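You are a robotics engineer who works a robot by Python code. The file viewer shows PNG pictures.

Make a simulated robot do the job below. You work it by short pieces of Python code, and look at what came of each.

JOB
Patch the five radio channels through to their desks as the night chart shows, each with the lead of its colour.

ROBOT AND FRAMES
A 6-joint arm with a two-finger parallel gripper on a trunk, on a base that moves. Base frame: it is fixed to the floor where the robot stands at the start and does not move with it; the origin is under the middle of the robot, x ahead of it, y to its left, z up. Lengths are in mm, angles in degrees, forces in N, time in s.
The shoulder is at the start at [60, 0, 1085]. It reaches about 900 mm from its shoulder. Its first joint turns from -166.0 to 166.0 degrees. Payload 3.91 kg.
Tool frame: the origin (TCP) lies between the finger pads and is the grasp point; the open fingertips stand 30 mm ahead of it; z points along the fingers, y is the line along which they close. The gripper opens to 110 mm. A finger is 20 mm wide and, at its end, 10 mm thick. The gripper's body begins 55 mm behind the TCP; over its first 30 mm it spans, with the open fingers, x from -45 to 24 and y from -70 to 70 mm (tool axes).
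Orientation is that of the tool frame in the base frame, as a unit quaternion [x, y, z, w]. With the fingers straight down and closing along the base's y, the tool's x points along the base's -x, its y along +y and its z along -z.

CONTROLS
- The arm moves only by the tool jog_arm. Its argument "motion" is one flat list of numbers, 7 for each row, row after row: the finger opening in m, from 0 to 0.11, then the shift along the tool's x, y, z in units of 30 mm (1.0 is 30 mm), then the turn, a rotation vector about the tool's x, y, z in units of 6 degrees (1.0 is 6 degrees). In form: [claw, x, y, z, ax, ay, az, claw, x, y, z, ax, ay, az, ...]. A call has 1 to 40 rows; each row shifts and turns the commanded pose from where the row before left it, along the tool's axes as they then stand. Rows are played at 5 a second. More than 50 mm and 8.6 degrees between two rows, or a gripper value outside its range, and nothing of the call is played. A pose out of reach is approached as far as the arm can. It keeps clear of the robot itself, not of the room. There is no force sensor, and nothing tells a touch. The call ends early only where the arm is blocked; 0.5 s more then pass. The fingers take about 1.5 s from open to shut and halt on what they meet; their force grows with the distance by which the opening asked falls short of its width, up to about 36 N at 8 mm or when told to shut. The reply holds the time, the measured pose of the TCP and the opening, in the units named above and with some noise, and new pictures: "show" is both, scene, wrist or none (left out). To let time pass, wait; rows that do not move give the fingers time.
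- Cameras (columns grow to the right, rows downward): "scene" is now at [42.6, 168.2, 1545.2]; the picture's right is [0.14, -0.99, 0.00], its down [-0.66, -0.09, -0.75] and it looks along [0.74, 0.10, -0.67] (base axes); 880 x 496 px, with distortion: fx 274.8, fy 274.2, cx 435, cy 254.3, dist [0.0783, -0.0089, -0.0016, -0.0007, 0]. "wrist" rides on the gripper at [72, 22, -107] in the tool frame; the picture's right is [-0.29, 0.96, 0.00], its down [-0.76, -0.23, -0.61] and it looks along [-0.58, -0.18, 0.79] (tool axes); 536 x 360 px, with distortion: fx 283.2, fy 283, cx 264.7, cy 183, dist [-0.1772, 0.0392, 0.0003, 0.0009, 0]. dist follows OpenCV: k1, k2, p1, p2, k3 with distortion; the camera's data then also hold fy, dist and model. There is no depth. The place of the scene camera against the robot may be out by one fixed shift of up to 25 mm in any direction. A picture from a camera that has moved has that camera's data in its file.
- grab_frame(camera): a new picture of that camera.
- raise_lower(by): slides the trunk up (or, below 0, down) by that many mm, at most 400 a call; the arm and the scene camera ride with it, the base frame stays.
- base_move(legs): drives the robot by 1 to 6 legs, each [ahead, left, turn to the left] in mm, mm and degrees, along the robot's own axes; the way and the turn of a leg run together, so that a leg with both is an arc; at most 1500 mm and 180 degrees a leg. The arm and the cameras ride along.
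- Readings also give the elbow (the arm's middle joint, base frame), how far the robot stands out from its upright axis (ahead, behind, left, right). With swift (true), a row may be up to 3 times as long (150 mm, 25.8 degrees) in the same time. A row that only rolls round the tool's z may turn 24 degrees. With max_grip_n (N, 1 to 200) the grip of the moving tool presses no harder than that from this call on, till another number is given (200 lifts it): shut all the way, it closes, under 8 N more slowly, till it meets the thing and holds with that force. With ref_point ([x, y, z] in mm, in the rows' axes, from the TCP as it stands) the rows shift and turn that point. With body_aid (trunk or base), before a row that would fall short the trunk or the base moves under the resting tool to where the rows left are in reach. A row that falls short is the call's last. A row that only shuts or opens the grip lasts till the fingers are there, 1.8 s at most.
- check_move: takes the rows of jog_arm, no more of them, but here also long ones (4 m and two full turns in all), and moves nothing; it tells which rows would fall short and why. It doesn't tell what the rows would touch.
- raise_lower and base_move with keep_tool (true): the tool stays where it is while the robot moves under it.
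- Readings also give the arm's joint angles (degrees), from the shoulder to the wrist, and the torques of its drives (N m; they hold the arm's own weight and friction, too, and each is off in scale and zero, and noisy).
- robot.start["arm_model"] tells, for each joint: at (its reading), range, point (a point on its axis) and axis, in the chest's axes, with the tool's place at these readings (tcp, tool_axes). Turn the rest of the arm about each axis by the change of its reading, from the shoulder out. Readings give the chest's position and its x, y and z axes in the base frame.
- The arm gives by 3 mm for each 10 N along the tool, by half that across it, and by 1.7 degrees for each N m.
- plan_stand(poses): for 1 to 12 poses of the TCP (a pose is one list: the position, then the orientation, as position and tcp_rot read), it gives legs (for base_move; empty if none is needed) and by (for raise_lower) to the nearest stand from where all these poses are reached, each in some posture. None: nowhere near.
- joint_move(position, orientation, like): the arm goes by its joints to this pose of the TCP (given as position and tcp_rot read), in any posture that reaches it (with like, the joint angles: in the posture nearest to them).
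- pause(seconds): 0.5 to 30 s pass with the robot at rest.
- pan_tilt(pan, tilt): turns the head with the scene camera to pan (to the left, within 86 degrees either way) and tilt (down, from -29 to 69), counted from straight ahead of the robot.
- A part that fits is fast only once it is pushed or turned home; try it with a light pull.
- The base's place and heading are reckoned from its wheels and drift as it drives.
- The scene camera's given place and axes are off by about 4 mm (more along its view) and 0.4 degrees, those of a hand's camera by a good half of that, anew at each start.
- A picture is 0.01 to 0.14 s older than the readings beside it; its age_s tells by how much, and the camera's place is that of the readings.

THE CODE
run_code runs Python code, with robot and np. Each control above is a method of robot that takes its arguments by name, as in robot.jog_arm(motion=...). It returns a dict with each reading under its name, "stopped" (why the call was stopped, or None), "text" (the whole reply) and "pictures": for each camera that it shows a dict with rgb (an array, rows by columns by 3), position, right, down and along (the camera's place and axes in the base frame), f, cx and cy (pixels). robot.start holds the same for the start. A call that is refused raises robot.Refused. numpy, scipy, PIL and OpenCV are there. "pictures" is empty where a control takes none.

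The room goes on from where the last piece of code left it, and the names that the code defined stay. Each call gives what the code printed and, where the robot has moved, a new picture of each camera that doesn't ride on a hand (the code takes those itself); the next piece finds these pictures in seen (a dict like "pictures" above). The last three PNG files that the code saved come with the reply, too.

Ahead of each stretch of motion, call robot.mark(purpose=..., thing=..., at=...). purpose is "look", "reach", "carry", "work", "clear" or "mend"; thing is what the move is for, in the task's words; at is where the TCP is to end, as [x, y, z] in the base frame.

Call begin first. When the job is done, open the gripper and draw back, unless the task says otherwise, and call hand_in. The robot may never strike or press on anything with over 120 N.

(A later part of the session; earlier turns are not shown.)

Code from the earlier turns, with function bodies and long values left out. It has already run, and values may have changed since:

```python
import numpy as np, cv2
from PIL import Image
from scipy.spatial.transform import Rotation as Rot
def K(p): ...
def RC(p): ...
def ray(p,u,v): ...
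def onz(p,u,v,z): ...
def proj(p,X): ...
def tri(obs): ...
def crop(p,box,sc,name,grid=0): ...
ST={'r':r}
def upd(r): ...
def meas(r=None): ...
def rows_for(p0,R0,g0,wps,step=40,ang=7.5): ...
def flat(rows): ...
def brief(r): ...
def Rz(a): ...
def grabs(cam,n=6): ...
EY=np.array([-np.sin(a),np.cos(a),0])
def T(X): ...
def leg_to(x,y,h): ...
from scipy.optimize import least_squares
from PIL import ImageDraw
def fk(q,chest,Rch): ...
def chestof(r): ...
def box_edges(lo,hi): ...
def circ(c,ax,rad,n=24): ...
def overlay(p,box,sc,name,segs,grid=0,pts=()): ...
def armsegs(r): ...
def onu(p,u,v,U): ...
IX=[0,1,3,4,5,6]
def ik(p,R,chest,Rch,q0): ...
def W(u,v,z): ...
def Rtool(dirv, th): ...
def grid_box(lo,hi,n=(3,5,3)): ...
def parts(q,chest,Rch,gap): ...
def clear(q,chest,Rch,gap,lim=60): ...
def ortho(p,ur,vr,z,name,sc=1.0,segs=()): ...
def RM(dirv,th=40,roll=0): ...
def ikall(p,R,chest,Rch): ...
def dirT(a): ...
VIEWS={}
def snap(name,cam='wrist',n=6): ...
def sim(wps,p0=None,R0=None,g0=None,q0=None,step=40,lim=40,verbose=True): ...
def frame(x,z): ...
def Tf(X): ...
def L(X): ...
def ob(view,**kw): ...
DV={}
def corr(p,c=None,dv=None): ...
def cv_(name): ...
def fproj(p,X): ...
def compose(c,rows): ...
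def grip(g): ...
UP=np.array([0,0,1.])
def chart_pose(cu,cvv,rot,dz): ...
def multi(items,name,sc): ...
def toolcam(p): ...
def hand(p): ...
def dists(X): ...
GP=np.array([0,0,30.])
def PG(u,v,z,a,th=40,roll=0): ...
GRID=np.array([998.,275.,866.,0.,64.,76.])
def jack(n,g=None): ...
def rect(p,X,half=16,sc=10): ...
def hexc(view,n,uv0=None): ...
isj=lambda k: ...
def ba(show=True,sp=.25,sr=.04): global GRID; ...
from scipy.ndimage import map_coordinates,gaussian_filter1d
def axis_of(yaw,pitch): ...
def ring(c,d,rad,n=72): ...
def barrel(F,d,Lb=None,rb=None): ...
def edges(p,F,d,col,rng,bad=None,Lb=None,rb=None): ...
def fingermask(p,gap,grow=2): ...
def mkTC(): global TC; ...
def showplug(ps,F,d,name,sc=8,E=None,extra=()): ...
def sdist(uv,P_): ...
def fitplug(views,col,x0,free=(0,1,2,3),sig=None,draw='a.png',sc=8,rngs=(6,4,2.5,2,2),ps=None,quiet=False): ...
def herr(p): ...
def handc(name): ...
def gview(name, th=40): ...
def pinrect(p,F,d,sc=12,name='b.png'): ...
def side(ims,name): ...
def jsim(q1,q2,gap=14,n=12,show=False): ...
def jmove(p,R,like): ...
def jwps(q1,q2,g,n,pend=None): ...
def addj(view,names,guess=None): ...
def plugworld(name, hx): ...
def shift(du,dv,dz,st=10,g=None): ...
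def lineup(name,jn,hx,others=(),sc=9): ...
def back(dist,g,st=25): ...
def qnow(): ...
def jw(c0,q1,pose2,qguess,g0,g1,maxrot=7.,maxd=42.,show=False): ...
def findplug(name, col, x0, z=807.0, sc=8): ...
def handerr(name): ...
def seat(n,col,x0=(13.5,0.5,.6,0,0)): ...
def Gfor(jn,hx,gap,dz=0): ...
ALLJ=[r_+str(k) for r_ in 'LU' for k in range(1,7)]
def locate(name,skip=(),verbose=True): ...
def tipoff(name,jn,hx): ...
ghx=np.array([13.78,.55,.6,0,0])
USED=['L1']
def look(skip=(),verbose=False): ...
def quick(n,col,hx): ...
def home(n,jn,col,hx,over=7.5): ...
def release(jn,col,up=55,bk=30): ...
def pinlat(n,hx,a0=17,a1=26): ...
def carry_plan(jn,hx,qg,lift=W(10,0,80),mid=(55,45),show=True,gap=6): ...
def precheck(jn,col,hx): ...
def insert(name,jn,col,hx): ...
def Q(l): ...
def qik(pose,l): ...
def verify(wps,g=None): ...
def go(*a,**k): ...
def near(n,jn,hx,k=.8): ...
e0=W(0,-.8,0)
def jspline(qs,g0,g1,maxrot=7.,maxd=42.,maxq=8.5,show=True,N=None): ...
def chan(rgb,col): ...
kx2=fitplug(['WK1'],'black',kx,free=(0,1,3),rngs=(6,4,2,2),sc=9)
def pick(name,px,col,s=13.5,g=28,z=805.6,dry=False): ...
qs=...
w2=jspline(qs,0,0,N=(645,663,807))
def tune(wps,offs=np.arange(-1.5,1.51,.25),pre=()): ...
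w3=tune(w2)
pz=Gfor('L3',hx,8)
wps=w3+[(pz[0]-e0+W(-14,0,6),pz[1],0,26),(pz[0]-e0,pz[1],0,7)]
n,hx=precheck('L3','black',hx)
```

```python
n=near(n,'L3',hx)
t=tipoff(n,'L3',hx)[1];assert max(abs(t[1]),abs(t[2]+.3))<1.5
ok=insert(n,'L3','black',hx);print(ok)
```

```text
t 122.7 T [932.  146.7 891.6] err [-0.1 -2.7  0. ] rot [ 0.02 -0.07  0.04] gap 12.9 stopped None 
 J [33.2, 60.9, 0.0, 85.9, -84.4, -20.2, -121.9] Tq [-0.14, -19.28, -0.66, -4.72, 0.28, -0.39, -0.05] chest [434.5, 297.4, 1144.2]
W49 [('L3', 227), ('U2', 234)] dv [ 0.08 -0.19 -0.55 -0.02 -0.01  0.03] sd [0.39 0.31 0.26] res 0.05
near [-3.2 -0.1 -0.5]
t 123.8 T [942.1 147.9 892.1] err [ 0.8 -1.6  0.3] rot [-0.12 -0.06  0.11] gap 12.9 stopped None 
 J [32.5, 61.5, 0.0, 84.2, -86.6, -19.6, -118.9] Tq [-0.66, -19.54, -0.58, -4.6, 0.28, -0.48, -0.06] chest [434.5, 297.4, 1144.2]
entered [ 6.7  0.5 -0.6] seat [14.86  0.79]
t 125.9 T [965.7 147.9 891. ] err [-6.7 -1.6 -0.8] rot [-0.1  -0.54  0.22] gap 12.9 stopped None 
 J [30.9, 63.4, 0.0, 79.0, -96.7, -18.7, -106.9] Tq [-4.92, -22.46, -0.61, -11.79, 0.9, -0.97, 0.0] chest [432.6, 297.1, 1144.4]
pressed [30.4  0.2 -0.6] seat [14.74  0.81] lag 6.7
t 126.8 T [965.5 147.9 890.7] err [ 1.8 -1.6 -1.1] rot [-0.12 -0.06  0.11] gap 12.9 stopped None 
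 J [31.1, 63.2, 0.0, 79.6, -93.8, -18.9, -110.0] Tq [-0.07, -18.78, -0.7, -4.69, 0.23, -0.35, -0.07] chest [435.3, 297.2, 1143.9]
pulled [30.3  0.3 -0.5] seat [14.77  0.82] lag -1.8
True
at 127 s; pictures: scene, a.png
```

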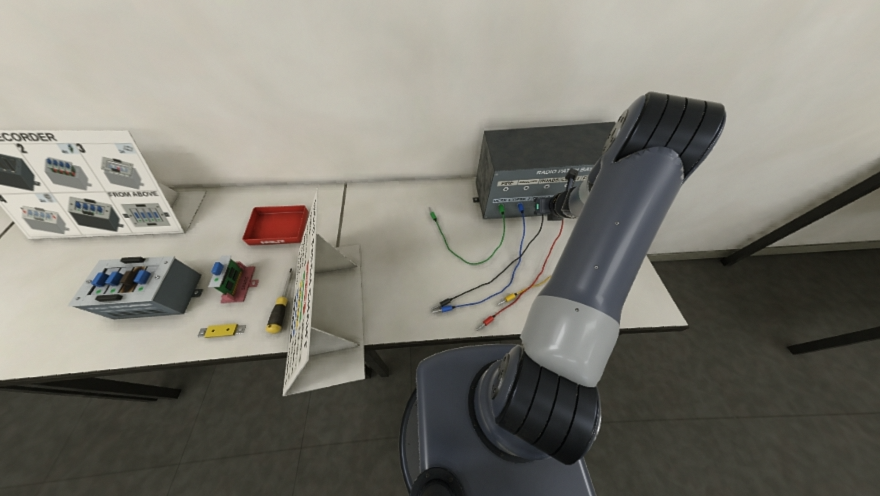

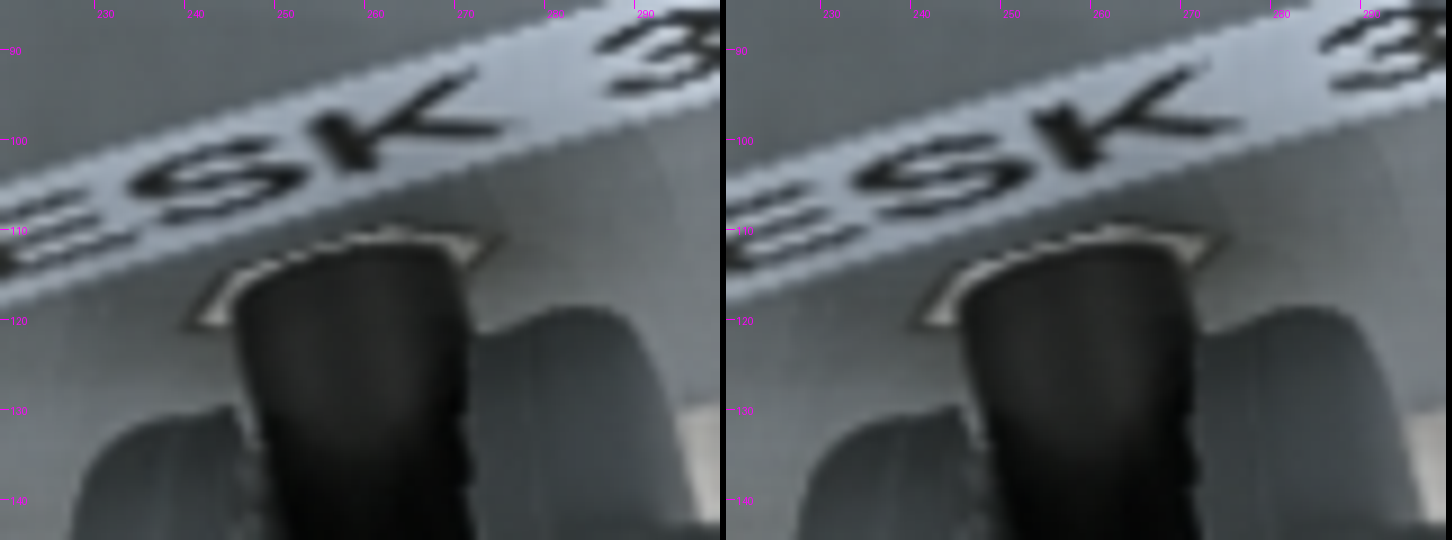

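```python
release('L3','black',60,35)
n=look(verbose=True);crop(VIEWS[n],(0,0,536,360),2,'b.png',20)
print([Tf(e) for e in [herr(VIEWS[n])[0],meas()[0]-ST['cmd'][0],handc(n)[0]-ST['cmd'][0]]])
snap('SA','scene',10);ortho(cv_('SA'),(560,1080),(100,640),807,'a.png',2.6)
```

```text
t 128.5 T [931.4 146.9 951.2] err [ 2.7 -2.6 -0.6] rot [-0.12 -0.06  0.11] gap 30.0 stopped None 
 J [33.2, 52.8, 0.0, 88.0, -100.6, -20.4, -104.5] Tq [-0.59, -18.99, -0.71, -4.96, 0.19, -0.24, 0.03] chest [434.9, 297.3, 1143.8]
W53 [('L5', 229), ('U1', 218), ('U2', 222), ('U3', 224), ('U4', 225)] dv [ 0.57  0.48  0.01 -0.02 -0.   -0.06] sd [0.26 0.3  0.19] res 0.1
[array([ 1.8, -2. , -0.2]), array([ 2.7, -2.6, -0.6]), array([ 1.1, -2.5, -0.3])]
at 129 s; pictures: scene, b.png, a.png
```

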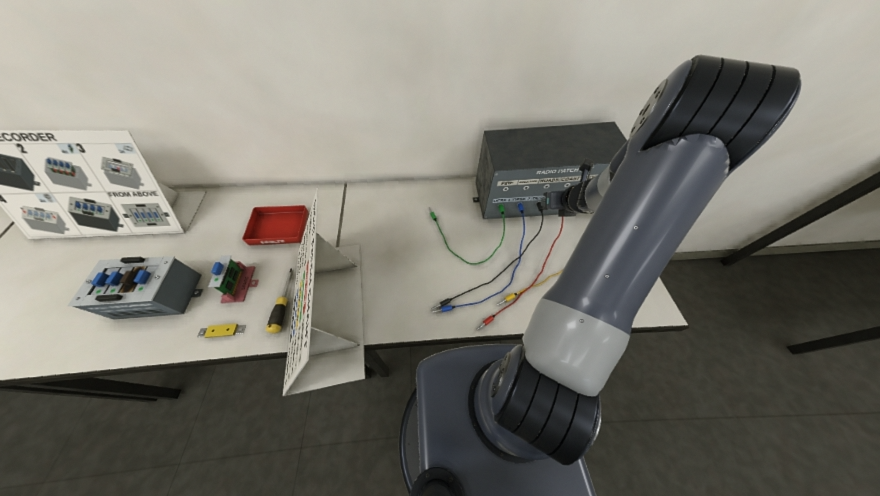

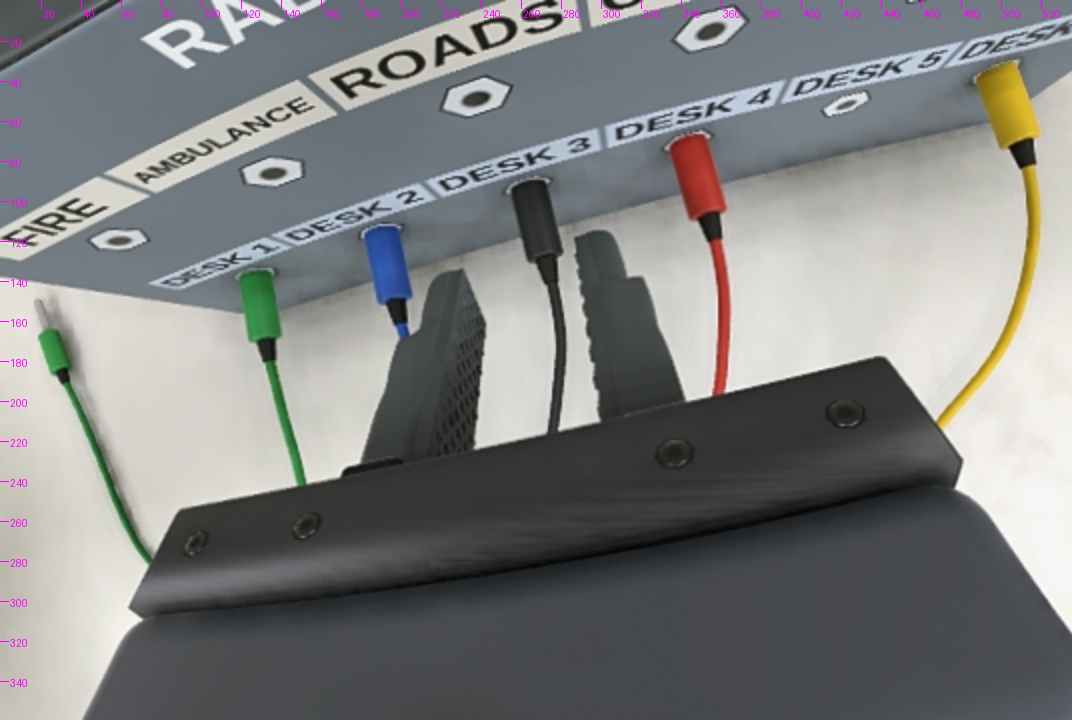

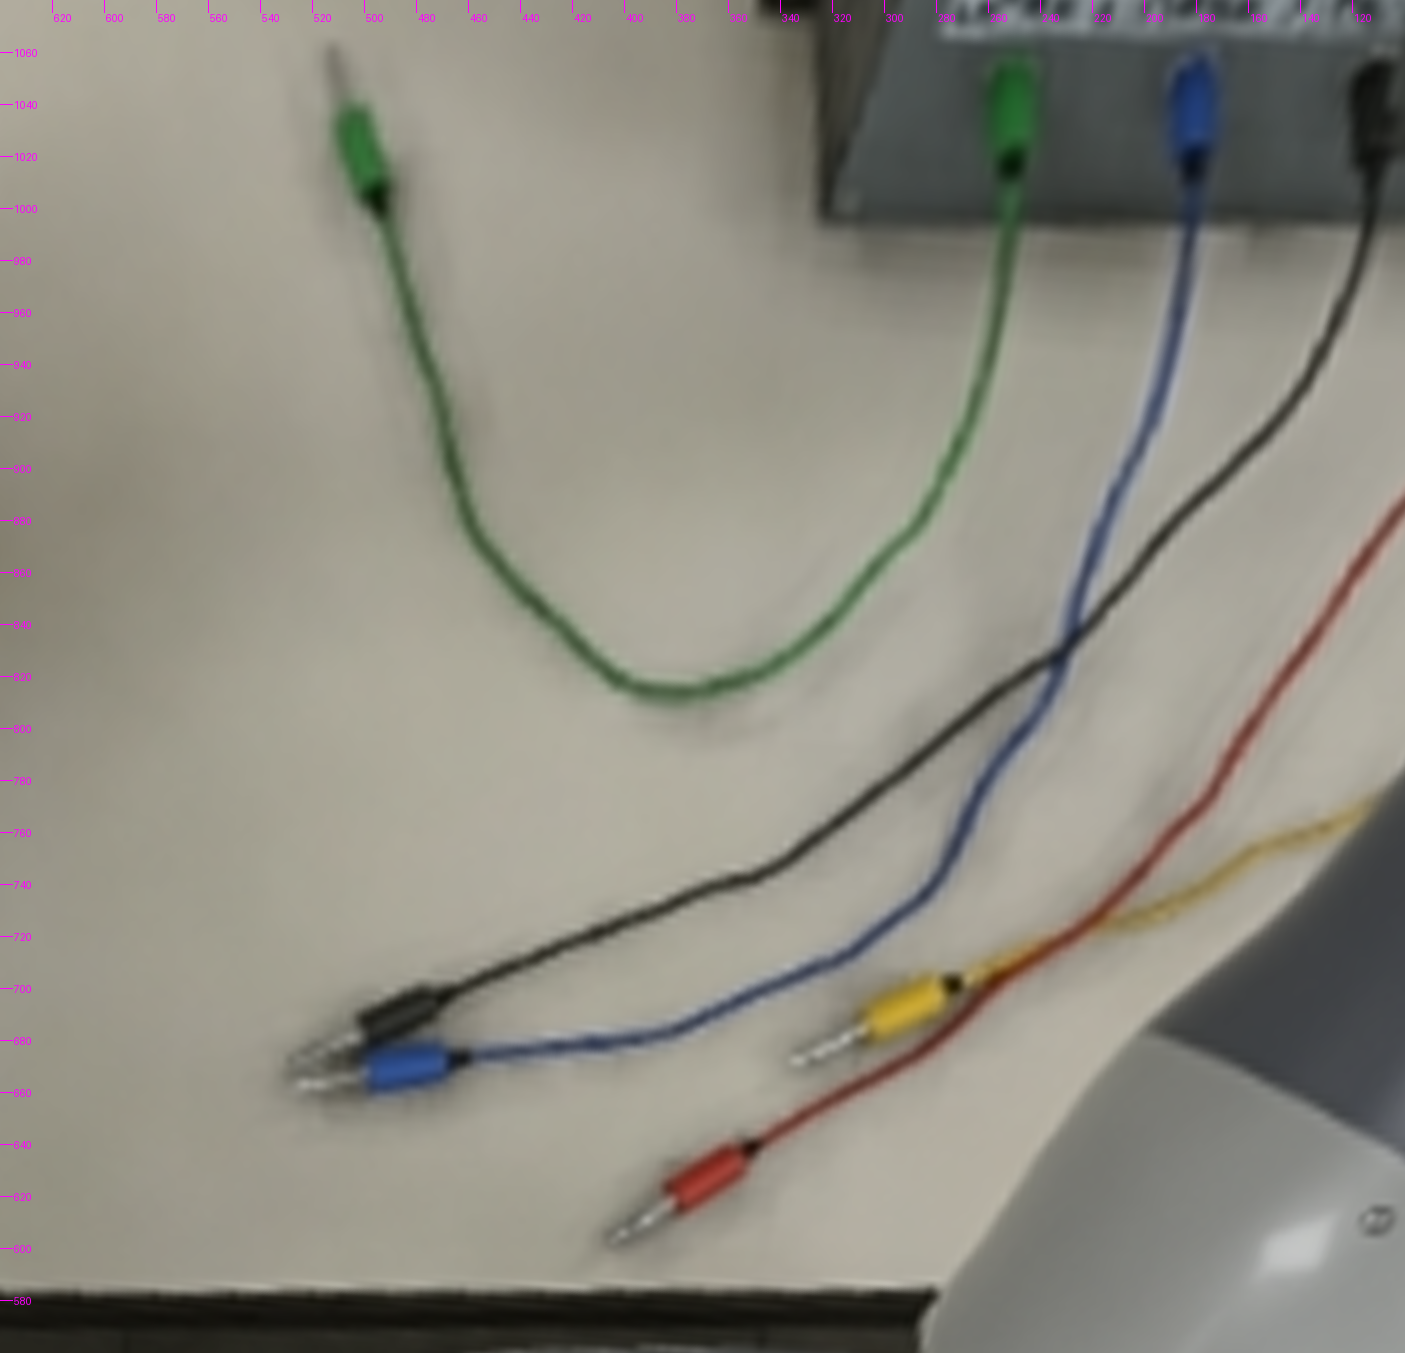

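```python
def panel(name,sc=3.5):
    p=cv_(name);ey=Rz(GRID[3]).apply(EY);a_=np.arange(55*sc,-375*sc,-1)/sc;b_=np.arange(155*sc,-30*sc,-1)/sc
    P_=jack('L1')+a_[None,:,None]*ey+b_[:,None,None]*UP;c=(P_-p['position'])@RC(p).T
    uv=fproj(p,P_.reshape(-1,3)).reshape(len(b_),len(a_),2).astype(np.float32);uv[(c[...,2]<10)|(np.hypot(c[...,0],c[...,1])>1.5*c[...,2])]=-10
    im=Image.fromarray(cv2.remap(p['rgb'],uv[...,0],uv[...,1],cv2.INTER_CUBIC));d=ImageDraw.Draw(im)
    for t in range(-30,155,10): d.line([0,(155-t)*sc,14,(155-t)*sc],fill='red');d.text((16,(155-t)*sc-5),str(t),fill='red')
    return im
ims=[panel(n),panel('W12')];o=Image.new('RGB',(ims[0].width,sum(i.height for i in ims)));o.paste(ims[0],(0,0));o.paste(ims[1],(0,ims[0].height));o.save('a.png')
def prof(name,X0,dirn,across,lo,hi,wid):
    p=cv_(name);t=np.arange(lo,hi,.05);w=np.linspace(-wid,wid,21)
    P_=X0+t[:,None,None]*dirn+w[None,:,None]*across;uv=fproj(p,P_.reshape(-1,3));G_=map_coordinates(p['rgb'].astype(float).mean(2),uv[:,::-1].T,order=1).reshape(len(t),len(w))
    g=gaussian_filter1d(np.median(G_,1),4,order=1);return round(t[np.argmax(g)],2),round(t[np.argmin(g)],2)
ey=Rz(GRID[3]).apply(EY)
for nm in (n,'W47'):
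    print(nm,'U bottom',prof(nm,jack('U2'),UP,ey,11,19,20)[0],'U top',prof(nm,jack('U2')-0*ey,UP,ey,30,40,20)[1],'L bottom',prof(nm,jack('L3'),UP,ey,11.5,17,20)[0],'L top',prof(nm,jack('L3'),UP,ey,29,40,20)[1],
      'side',prof(nm,jack('U2')+24*UP,ey,UP,28,36,5),prof(nm,jack('L3')+22*UP,ey,UP,28,36,4))
```

```text
W53 U bottom 15.15 U top 34.0 L bottom 15.25 L top 33.75 side (np.float64(33.2), np.float64(30.85)) (np.float64(33.15), np.float64(30.75))
W47 U bottom 15.2 U top 34.05 L bottom 15.15 L top 33.35 side (np.float64(33.15), np.float64(30.75)) (np.float64(33.05), np.float64(30.7))
at 129 s; pictures: a.png
```

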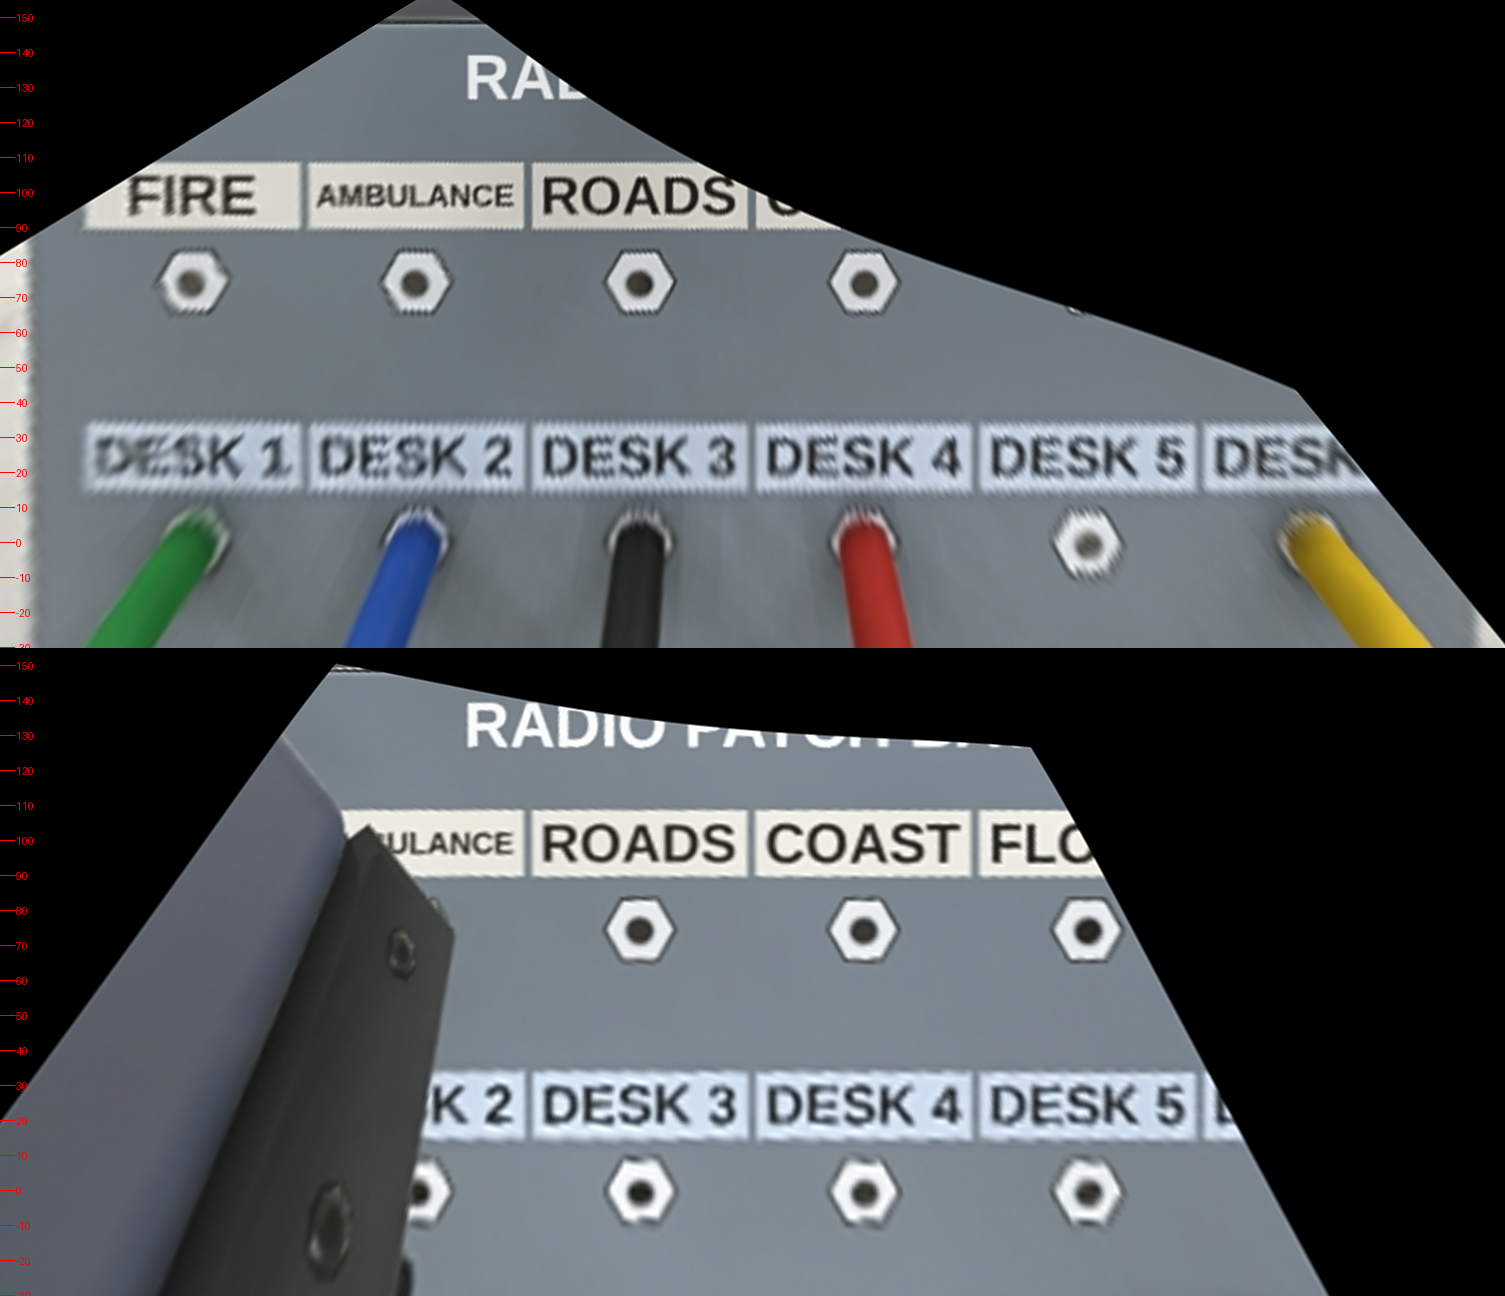

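```python
_locate=locate
def label_pts():
    ey=Rz(GRID[3]).apply(EY);out=[]
    for n_ in ALLJ:
        J=jack(n_)
        for a_ in (-27,-18,-9,0,9,18,27):
            out.append((J+a_*ey+15.2*UP,-UP,ey));out.append((J+a_*ey+34*UP,UP,ey))
        for z_ in (18,24.5,31):
            out.append((J+30.8*ey+z_*UP,ey,UP));out.append((J-30.8*ey+z_*UP,-ey,UP))
    return out
def label_obs(p,rng):
    H,Wd=p['rgb'].shape[:2];bad=fingermask(p,p['r']['finger_gap'],5);G_=p['rgb'].astype(float).mean(2);out=[]
    m=np.zeros((H,Wd),np.uint8);cv2.fillConvexPoly(m,np.array([[238,62],[256,58],[280,130],[240,135]]),1);bad|=m>0
    for X,nrm,tan in label_pts():
        c_=RC(p)@(X-p['position'])
        if c_[2]<20 or np.hypot(c_[0],c_[1])/c_[2]>1.2: continue
        a_,b_,t_=fproj(p,[X,X+nrm,X+tan]);t_=(t_-a_)/np.linalg.norm(t_-a_);n_=np.array([t_[1],-t_[0]]);sc_=n_@(b_-a_)
        if sc_<0:n_=-n_
        if abs(sc_)<.33 or a_.min()<6 or a_[0]>Wd-7 or a_[1]>H-7 or bad[int(a_[1]),int(a_[0])]: continue
        k=np.arange(-rng-1.5,rng+1.51,.1);P_=a_+k[:,None,None]*n_+np.array([-1.5,0,1.5])[None,:,None]*t_
        pr=map_coordinates(G_,[P_[...,1],P_[...,0]],order=1).mean(1);g=-gaussian_filter1d(pr,4,order=1,mode='nearest')*10;g[np.abs(k)>rng]=0;j=np.argmax(g)
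        if g[j]>10 and abs(k[j])<rng-.15: out.append((X,a_+k[j]*n_,n_))
    return out
def locate(name,skip=(),verbose=True,usej=True):
    DV.pop(name,None);obs=[]
    if usej:
        try: obs=_locate(name,skip,False)
        except Exception: DV.pop(name,None)
    x=DV.get(name,np.zeros(6))
    for rng in ((2.5,1.5) if len(obs)>1 else (4.5,2.5,1.5)):
        E=label_obs(corr(VIEWS[name],None,x),rng);EXp=np.array([e[0] for e in E]);Eu=np.array([e[1] for e in E]);En=np.array([e[2] for e in E])
        def f(x):
            q=corr(VIEWS[name],None,x);res=[x/[1.5,1.5,1.5,.12,.12,.12],((fproj(q,EXp)-Eu)*En).sum(1)/.6]
            if obs: res.append(((fproj(q,[jack(n) for n,_,_ in obs])-[c for _,c,_ in obs])/.25).ravel())
            return np.concatenate(res)
        s_=least_squares(f,x,loss='cauchy',f_scale=1.5);x=s_.x
    DV[name]=x;sd=np.sqrt(np.diag(np.linalg.inv(s_.jac.T@s_.jac)))
    if verbose: print(name,[n for n,_,_ in obs],'edges',len(E),'med',round(float(np.median(np.abs(s_.fun[6:6+len(E)]))*.6),2),'dv',x[:3].round(2),'sd',sd[:3].round(2))
    return obs
U0=list(USED);USED=[]
for nm,jn,h,sk in (('W18','L1',ghx,()),('W20','L1',ghx,('L1',)),('W22','L1',ghx,('L1',)),('W28','L6',[13.58,.61,.6,0,0],('L1',)),('W50','L3',hx,('L1','L2','L3','L4','L6')),('W52','L3',hx,('L1','L2','L3','L4','L6'))):
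    a_=tipoff(nm,jn,h)[0];locate(nm,sk,True,False);b_=tipoff(nm,jn,h)[0];locate(nm,sk,False);print('   jacks',a_,'labels',b_,'both',tipoff(nm,jn,h)[0])
USED=U0;print(USED)
gx=fitplug([n],'green',[1036,505,807,17,0],free=(0,1,3),rngs=(6,4,2,2));print(qnow()[IX].round())
for nm,ps in dict(B=PG(910,330,950,5),C=PG(gx[0]-14,gx[1]-4,850,gx[3]),D=PG(gx[0]-13,gx[1]-4,806,gx[3]),E=PG(980,470,930,10),F=PG(900,340,990,0),H=Gfor('U2',hx,55,35),I=Gfor('U2',hx,-30),U1a=Gfor('U1',hx,55,35),U1b=Gfor('U1',hx,-30),U3b=Gfor('U3',hx,-30),red=PG(628,369,806,127),yel=PG(694,295,806,118),blk=PG(689,489,806,116)).items():
    qq=ikall(*ps,*chestof(ST['r']));print(nm,[q[IX].round().astype(int).tolist() for q in qq],qq and clear(qq[0],*chestof(ST['r']),28,40))
```

```text
W18 [] edges 30 med 0.05 dv [ 0.49  0.2  -0.5 ] sd [0.34 0.4  0.5 ]
   jacks [-4.   0.8 -1.6] labels [-4.   0.8 -1.3] both [-4.   0.8 -1.4]
W20 [] edges 45 med 0.1 dv [0.06 0.29 0.11] sd [0.31 0.26 0.27]
   jacks [ 7.3  0.1 -0.2] labels [7.1 0.2 0. ] both [ 7.2  0.2 -0. ]
W22 [] edges 60 med 0.1 dv [0.37 0.68 0.63] sd [0.27 0.16 0.16]
   jacks [30.3  0.  -0.3] labels [30.3 -0.  -0.3] both [30.3  0.  -0.3]
W28 [] edges 66 med 0.09 dv [ 0.54 -1.28  0.37] sd [0.31 0.36 0.34]
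   jacks [-5.3 -1.2 -0.3] labels [-5.4 -1.3 -0. ] both [-5.3 -1.2 -0.3]
W50 [] edges 85 med 0.09 dv [ 0.83 -0.65 -0.48] sd [0.28 0.24 0.17]
   jacks [ 6.7  0.4 -0.6] labels [ 6.6  0.4 -0.5] both [ 6.7  0.4 -0.5]
W52 [] edges 108 med 0.1 dv [ 1.5  -0.19 -1.3 ] sd [0.24 0.13 0.12]
   jacks [30.4  0.2 -0.5] labels [30.4  0.2 -0.5] both [30.4  0.2 -0.5]
['L1', 'L6', 'L4', 'L2', 'L3']
green [1035.92, 506.41, 807.0, 18.27, 0.0, 30.0, 7.0] n [58] rms 0.35
[  33.   52.   89. -100.  -20. -106.]
B [[13, 41, 109, -51, -14, -143], [13, 41, 109, 129, 14, 37]] {}
C [[-7, 64, 83, -47, -10, -142], [-7, 64, 83, 133, 10, 38]] {}
D [[-7, 71, 80, -35, -12, -154], [-7, 71, 80, 145, 12, 26]] {'fing-table': 0}
E [[-6, 49, 96, -22, -6, -161], [-6, 49, 96, 158, 6, 19]] {}
F [[10, 34, 112, -49, -8, -138], [10, 34, 112, 131, 8, 42]] {}
H [[29, 39, 104, -92, -18, -111], [29, 39, 104, 88, 18, 69]] {}
I [[24, 51, 88, -103, -15, -95], [24, 51, 88, 77, 15, 85]] {'fing-bay': 7}
U1a [[20, 37, 109, -72, -13, -123], [20, 37, 109, 108, 13, 56]] {}
U1b [[17, 49, 93, -87, -10, -106], [17, 49, 93, 93, 10, 74]] {'fing-bay': 7}
U3b [[31, 54, 82, -114, -21, -89], [31, 54, 82, 66, 21, 91]] {'fing-bay': 7}
red [[26, 65, 106, 24, 48, 6]] {'fing-table': 0}
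yel [[34, 68, 90, -159, -60, -168], [34, 68, 90, 21, 60, 12]] {'fing-table': 0}
blk [[8, 65, 104, -131, -46, -168], [8, 65, 104, 49, 46, 12]] {'fing-table': 0}
at 129 s; pictures: a.png
```

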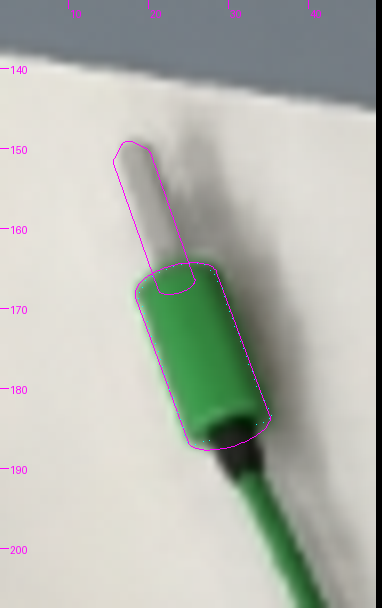

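```python
ST['cmd']=(ST['cmd'][0]+W(1,-1.5,0),ST['cmd'][1])
dk=axis_of(gx[3],0);Gk=Tf(W(*gx[:3])-13.5*dk)
qC=qik(PG(Gk[0],Gk[1],850,gx[3]),[-7,64,83,-47,-10,-142])
wps=jspline([qnow(),Q([15,42,108,-68,-15,-126]),Q([-3,50,99,-52,-12,-138]),qC],30,28)
q=verify(wps)
robot.mark(purpose='reach',thing='green lead, loose plug',at=L(PG(Gk[0],Gk[1],806,gx[3])[0]))
assert robot.check_move(motion=flat(rows_for(*ST['cmd'],30,wps)))['text'].startswith('every')
r=go(wps)
snap('WG2');gx2=findplug('WG2','green',gx);crop(VIEWS['WG2'],(0,0,536,360),2,'b.png',20);print(Tf(handerr('WG2')))
```

```text
[922. 223. 940.] dir 1 pitch -1 [  27.   46.  100.  -87.  -18. -114.] 
   [903. 301. 942.] dir 3 pitch -2 [  18.   42.  107.  -73.  -16. -123.] 
   [921. 380. 940.] dir 9 pitch -1 [   8.   43.  106.  -61.  -14. -131.] 
   [948. 454. 923.] dir 16 pitch -1 [  -1.   48.  101.  -54.  -13. -137.] 
   [997. 496. 879.] dir 18 pitch 0 [  -6.   58.   89.  -49.  -10. -141.] 
   [1023.  502.  850.] dir 18 pitch 0 [  -7.   64.   82.  -48.   -9. -141.] 
rows 11 {'fing-table': 44} J5 near 0 []
rows 11 maxstep 7.3 err 0.0 end [  -7.   64.   82.  -48.   -9. -141.] min [  -7.   42.   82. -100.  -21. -141.] max [  33.   64.  108.  -48.   -9. -105.] {}
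every row is in reach
t 131.9 T [1006.   496.7  872.8] err [ 1.2  0.6 -0.2] rot [ 0.25 -0.22  0.1 ] gap 29.2 stopped None 
 J [-6.3, 64.5, 0.0, 82.4, -50.1, -9.6, -138.9] Tq [0.59, -20.3, -0.56, -4.26, 0.13, -0.55, -0.02] chest [435.9, 298.3, 1144.6]
green [1036.29, 506.52, 807.0, 17.14, 0.0, 30.0, 7.0] n [112] rms 0.29
[ 0.3  0.  -0.6]
at 132 s; pictures: scene, a.png, b.png
```

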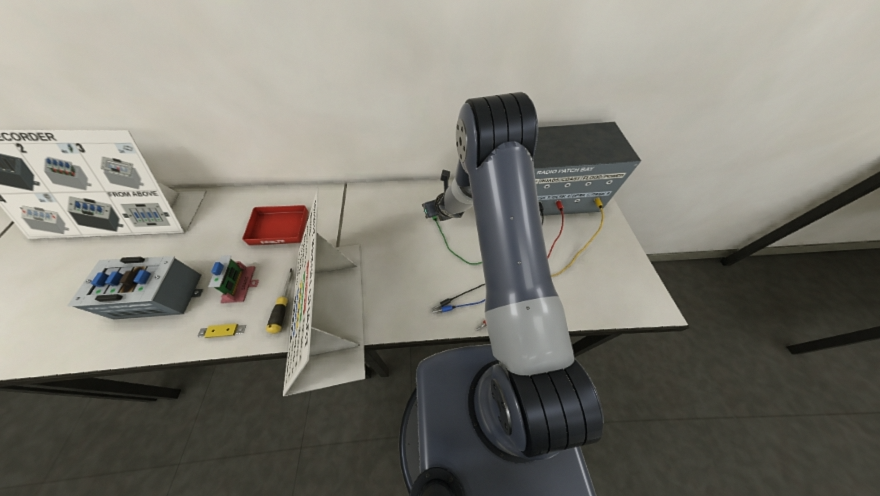

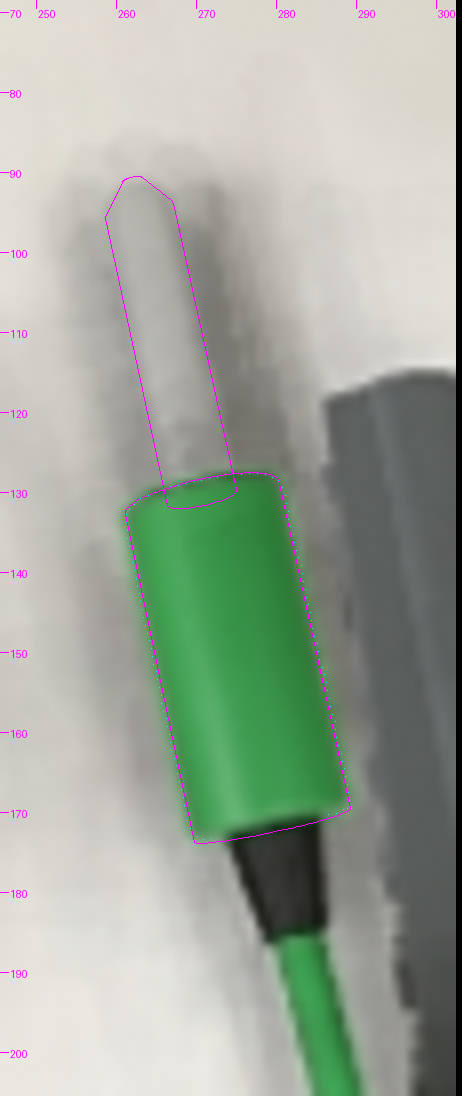

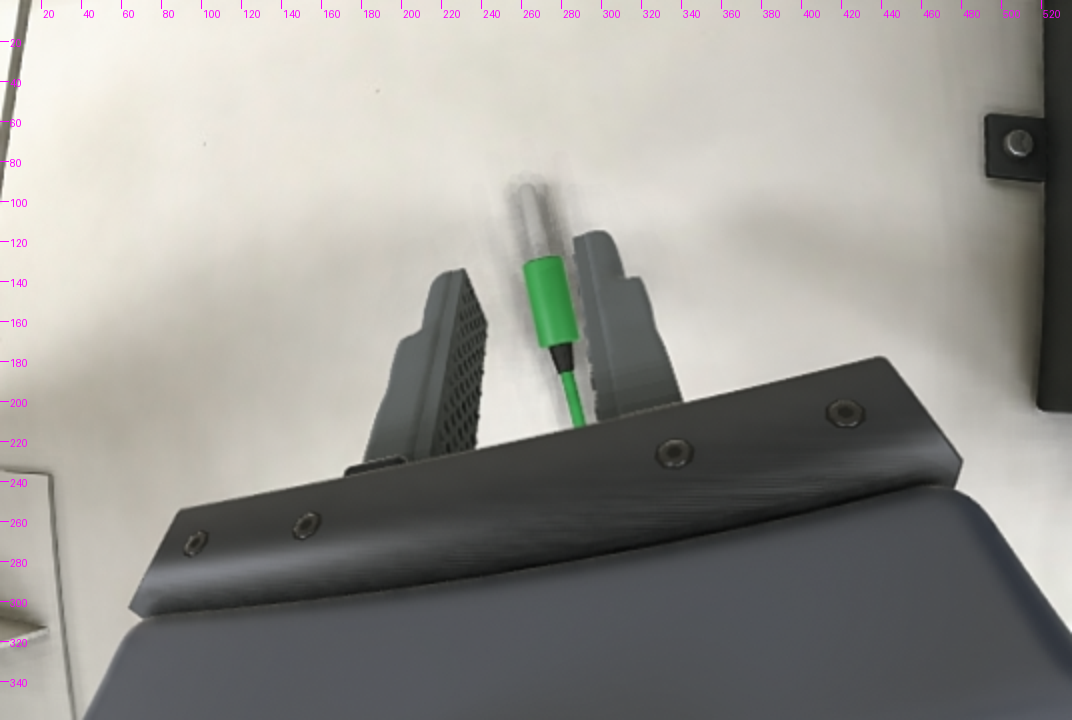

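```python
hx=pick('WG2',gx2,'green')
qs=[qnow(),qik(PG(1005,497,880,17),[-6,58,88,-48,-10,-141]),Q([4,39,104,-58,-12,-134]),Q([19,35,107,-80,-15,-118]),qik(Gfor('U2',hx,45,25),[29,39,104,-92,-18,-111])]
w2=jspline(qs,0,0,N=(955,275,870))
pz=Gfor('U2',hx,7);wps=w2+[(pz[0]-e0+W(-14,0,5),pz[1],0,26),(pz[0]-e0,pz[1],0,7)]
q=verify(wps,14);sim([(*Gfor('U2',hx,-30),14,5)],*pz,14,q);
```

```text
t 133.7 T [1005.3  494.6  830.1] err [ 0.7 -2.2  1.1] rot [ 0.19 -0.22  0.04] gap 13.6 stopped None 
 J [-6.5, 70.4, 0.0, 79.8, -33.6, -11.6, -154.6] Tq [-1.29, -19.15, -0.65, -3.46, 0.09, -0.67, -0.03] chest [435.7, 298.2, 1144.6]
G [1022.8  501.7  806.7] wanted [1023.4  502.5  807. ]
green [15.18, 0.73, 0.6, 0.0, 0.0, 30.0, 7.0] n [44] rms 0.22
   [1004.  497.  884.] dir 17 pitch 0 [  -6.   58.   89.  -44.   -9. -144.] 227
   [979. 462. 951.] dir 16 pitch 3 [  -3.   47.   98.  -51.  -10. -139.] 205
   [953. 400. 994.] dir 12 pitch 4 [   5.   39.  104.  -59.  -12. -133.] 176
   [ 929.  322. 1004.] dir 7 pitch 3 [  15.   35.  107.  -75.  -14. -122.] 145
   [911. 245. 990.] dir 2 pitch 1 [  25.   37.  105.  -86.  -16. -115.] 131
   [908. 211. 969.] dir 0 pitch 0 [  29.   41.  102.  -89.  -18. -113.] 127
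rows 11 {'fing-table': 39} J5 near 0 []
rows 16 maxstep 7.7 err 0.0 end [  26.   48.   95.  -89.  -16. -112.] min [  -7.   35.   80.  -89.  -18. -157.] max [  29.   71.  107.  -31.   -9. -112.] {'fing-table': 39}
every row is in reach
rows 8 maxstep 2.0 err 0.0 end [  24.   51.   88. -102.  -15.  -96.] min [  24.   48.   88. -102.  -16. -112.] max [ 26.  51.  95. -89. -15. -96.] {'fing-bay': 8}
at 134 s; pictures: scene, a.png
```

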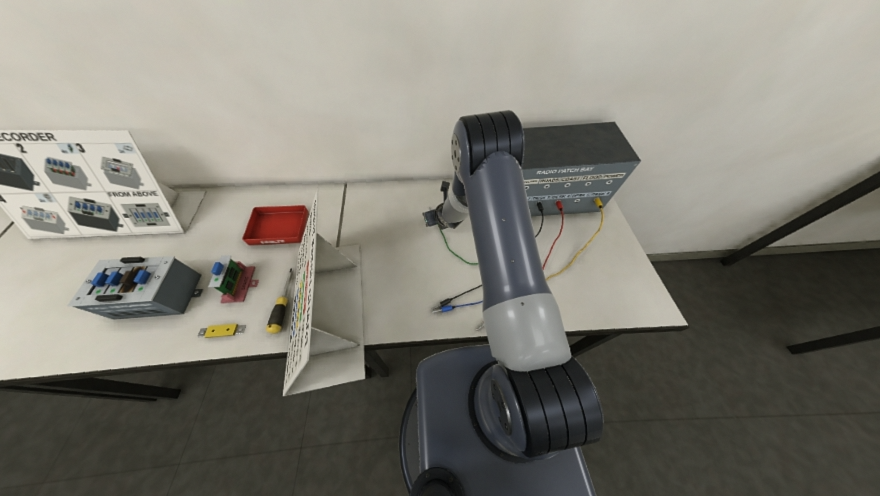

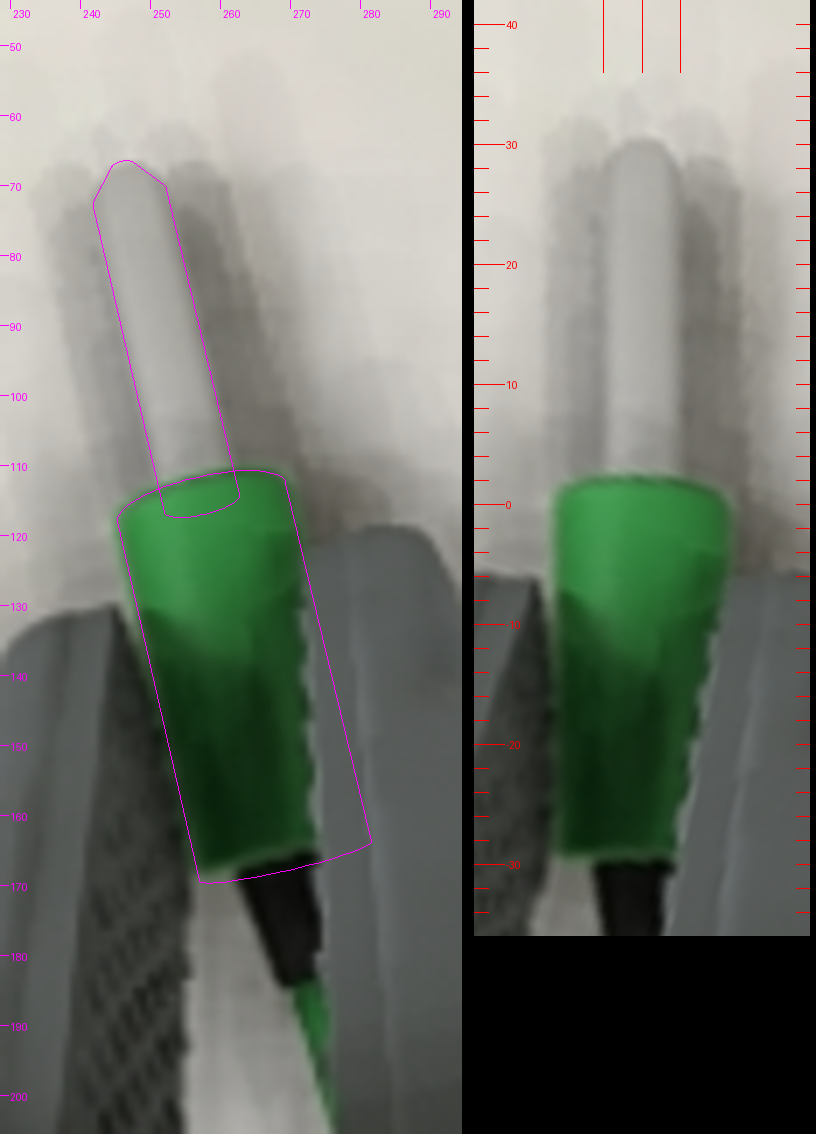

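```python
robot.mark(purpose='carry',thing='green lead to AMBULANCE',at=L(Gfor('U2',hx,-30)[0]))
r=go(wps)
n,hx=precheck('U2','green',hx)
```

```text
t 137.7 T [927.3 209.6 966.6] err [ 0.5 -1.8 -0.4] rot [ 0.05 -0.21 -0.08] gap 13.6 stopped None 
 J [26.6, 47.8, 0.0, 95.1, -90.7, -16.3, -109.7] Tq [0.05, -17.51, -0.6, -4.93, 0.21, -0.3, -0.02] chest [435.8, 298.5, 1143.4]
W54 ['L5', 'U1', 'U2', 'U3'] edges 133 med 0.1 dv [ 0.88 -0.15  0.24] sd [0.21 0.22 0.16]
seat [15.24  0.66  0.6   0.45] pinlat 0.75 tip-jack [-7.9 -1.7  0.1]
at 138 s; pictures: scene, a.png, b.png
```

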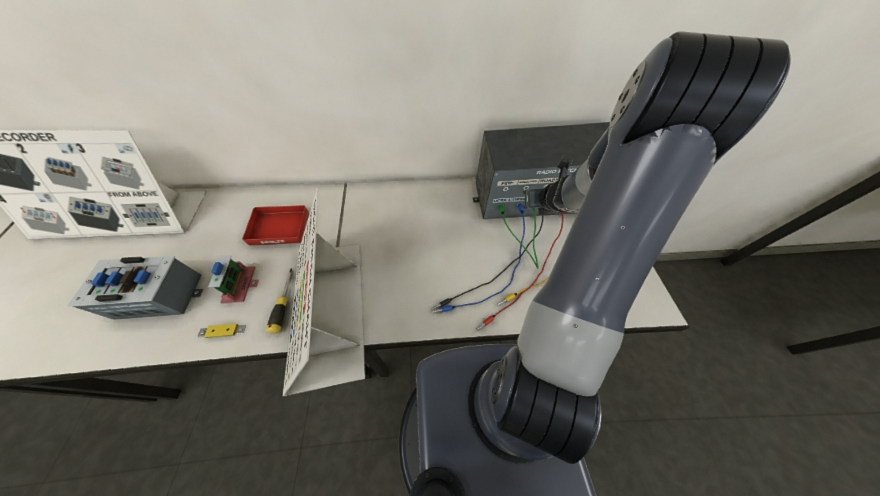

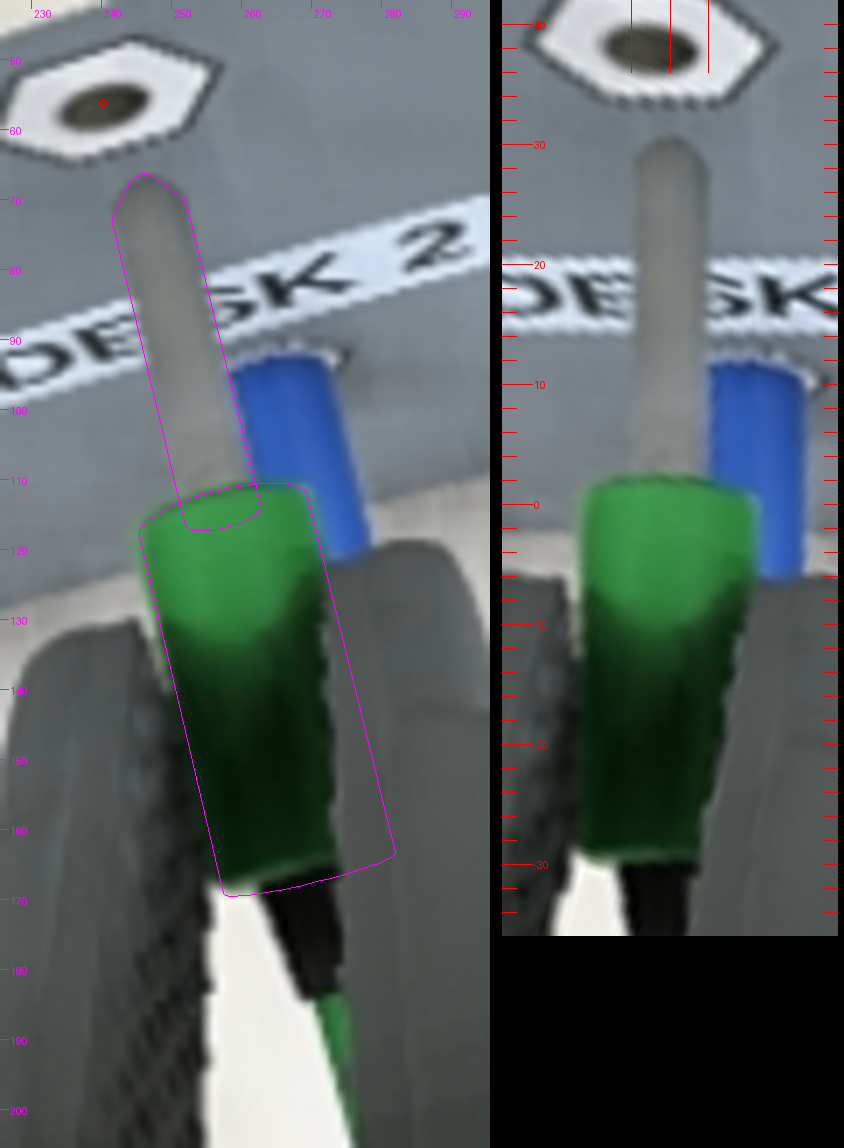

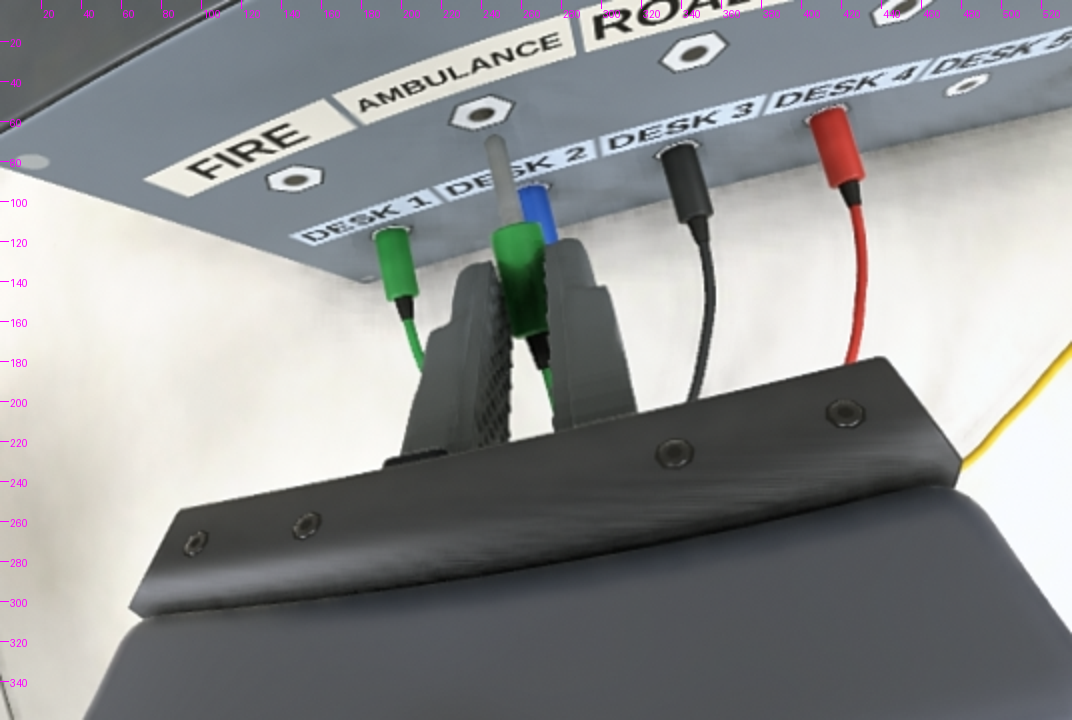

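```python
n=near(n,'U2',hx)
t=tipoff(n,'U2',hx)[1];assert max(abs(t[1]),abs(t[2]+.3))<1.5
ok=insert(n,'U2','green',hx);print(ok)
```

```text
t 138.5 T [931.7 212.1 965.8] err [-0.1 -0.6 -0.9] rot [ 0.2  -0.22 -0.15] gap 13.6 stopped None 
 J [26.0, 48.2, 0.0, 94.3, -91.7, -15.9, -108.2] Tq [0.07, -16.97, -0.66, -5.25, 0.31, -0.37, -0.08] chest [435.8, 298.5, 1143.4]
W55 ['L5', 'U1', 'U2', 'U3'] edges 135 med 0.09 dv [ 2.2  -0.66 -0.45] sd [0.22 0.22 0.17]
near [-2.3  0.3 -0.8]
t 139.6 T [939.9 212.5 966.5] err [-0.2  0.1 -0.7] rot [ 0.05 -0.21 -0.08] gap 13.6 stopped None 
 J [25.6, 48.7, 0.0, 93.0, -94.5, -15.7, -104.9] Tq [-0.66, -17.34, -0.6, -5.25, 0.29, -0.21, -0.07] chest [435.8, 298.5, 1143.4]
entered [ 4.6  0.4 -0.1] seat [15.21  0.69]
t 141.6 T [965.7 211.6 967.8] err [-7.6 -0.8  0.6] rot [-0.07 -0.69  0.1 ] gap 13.6 stopped None 
 J [24.1, 51.0, 0.0, 87.4, -107.6, -15.3, -90.2] Tq [-4.38, -18.85, -0.61, -12.25, 0.76, -0.21, -0.02] chest [432.4, 300.2, 1143.7]
pressed [30.1  0.4 -0.2] seat [15.08  0.75] lag 7.6
t 142.8 T [965.5 211.8 967.3] err [ 1.9 -0.6  0.1] rot [-0.08 -0.06  0.  ] gap 13.6 stopped None 
 J [24.2, 50.7, 0.0, 88.2, -103.1, -15.0, -94.8] Tq [-1.0, -17.55, -0.59, -4.21, 0.01, -0.68, -0.02] chest [436.5, 297.3, 1143.7]
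pulled [30.1  0.4 -0.1] seat [15.09  0.73] lag -1.9
True
at 143 s; pictures: scene, a.png
```

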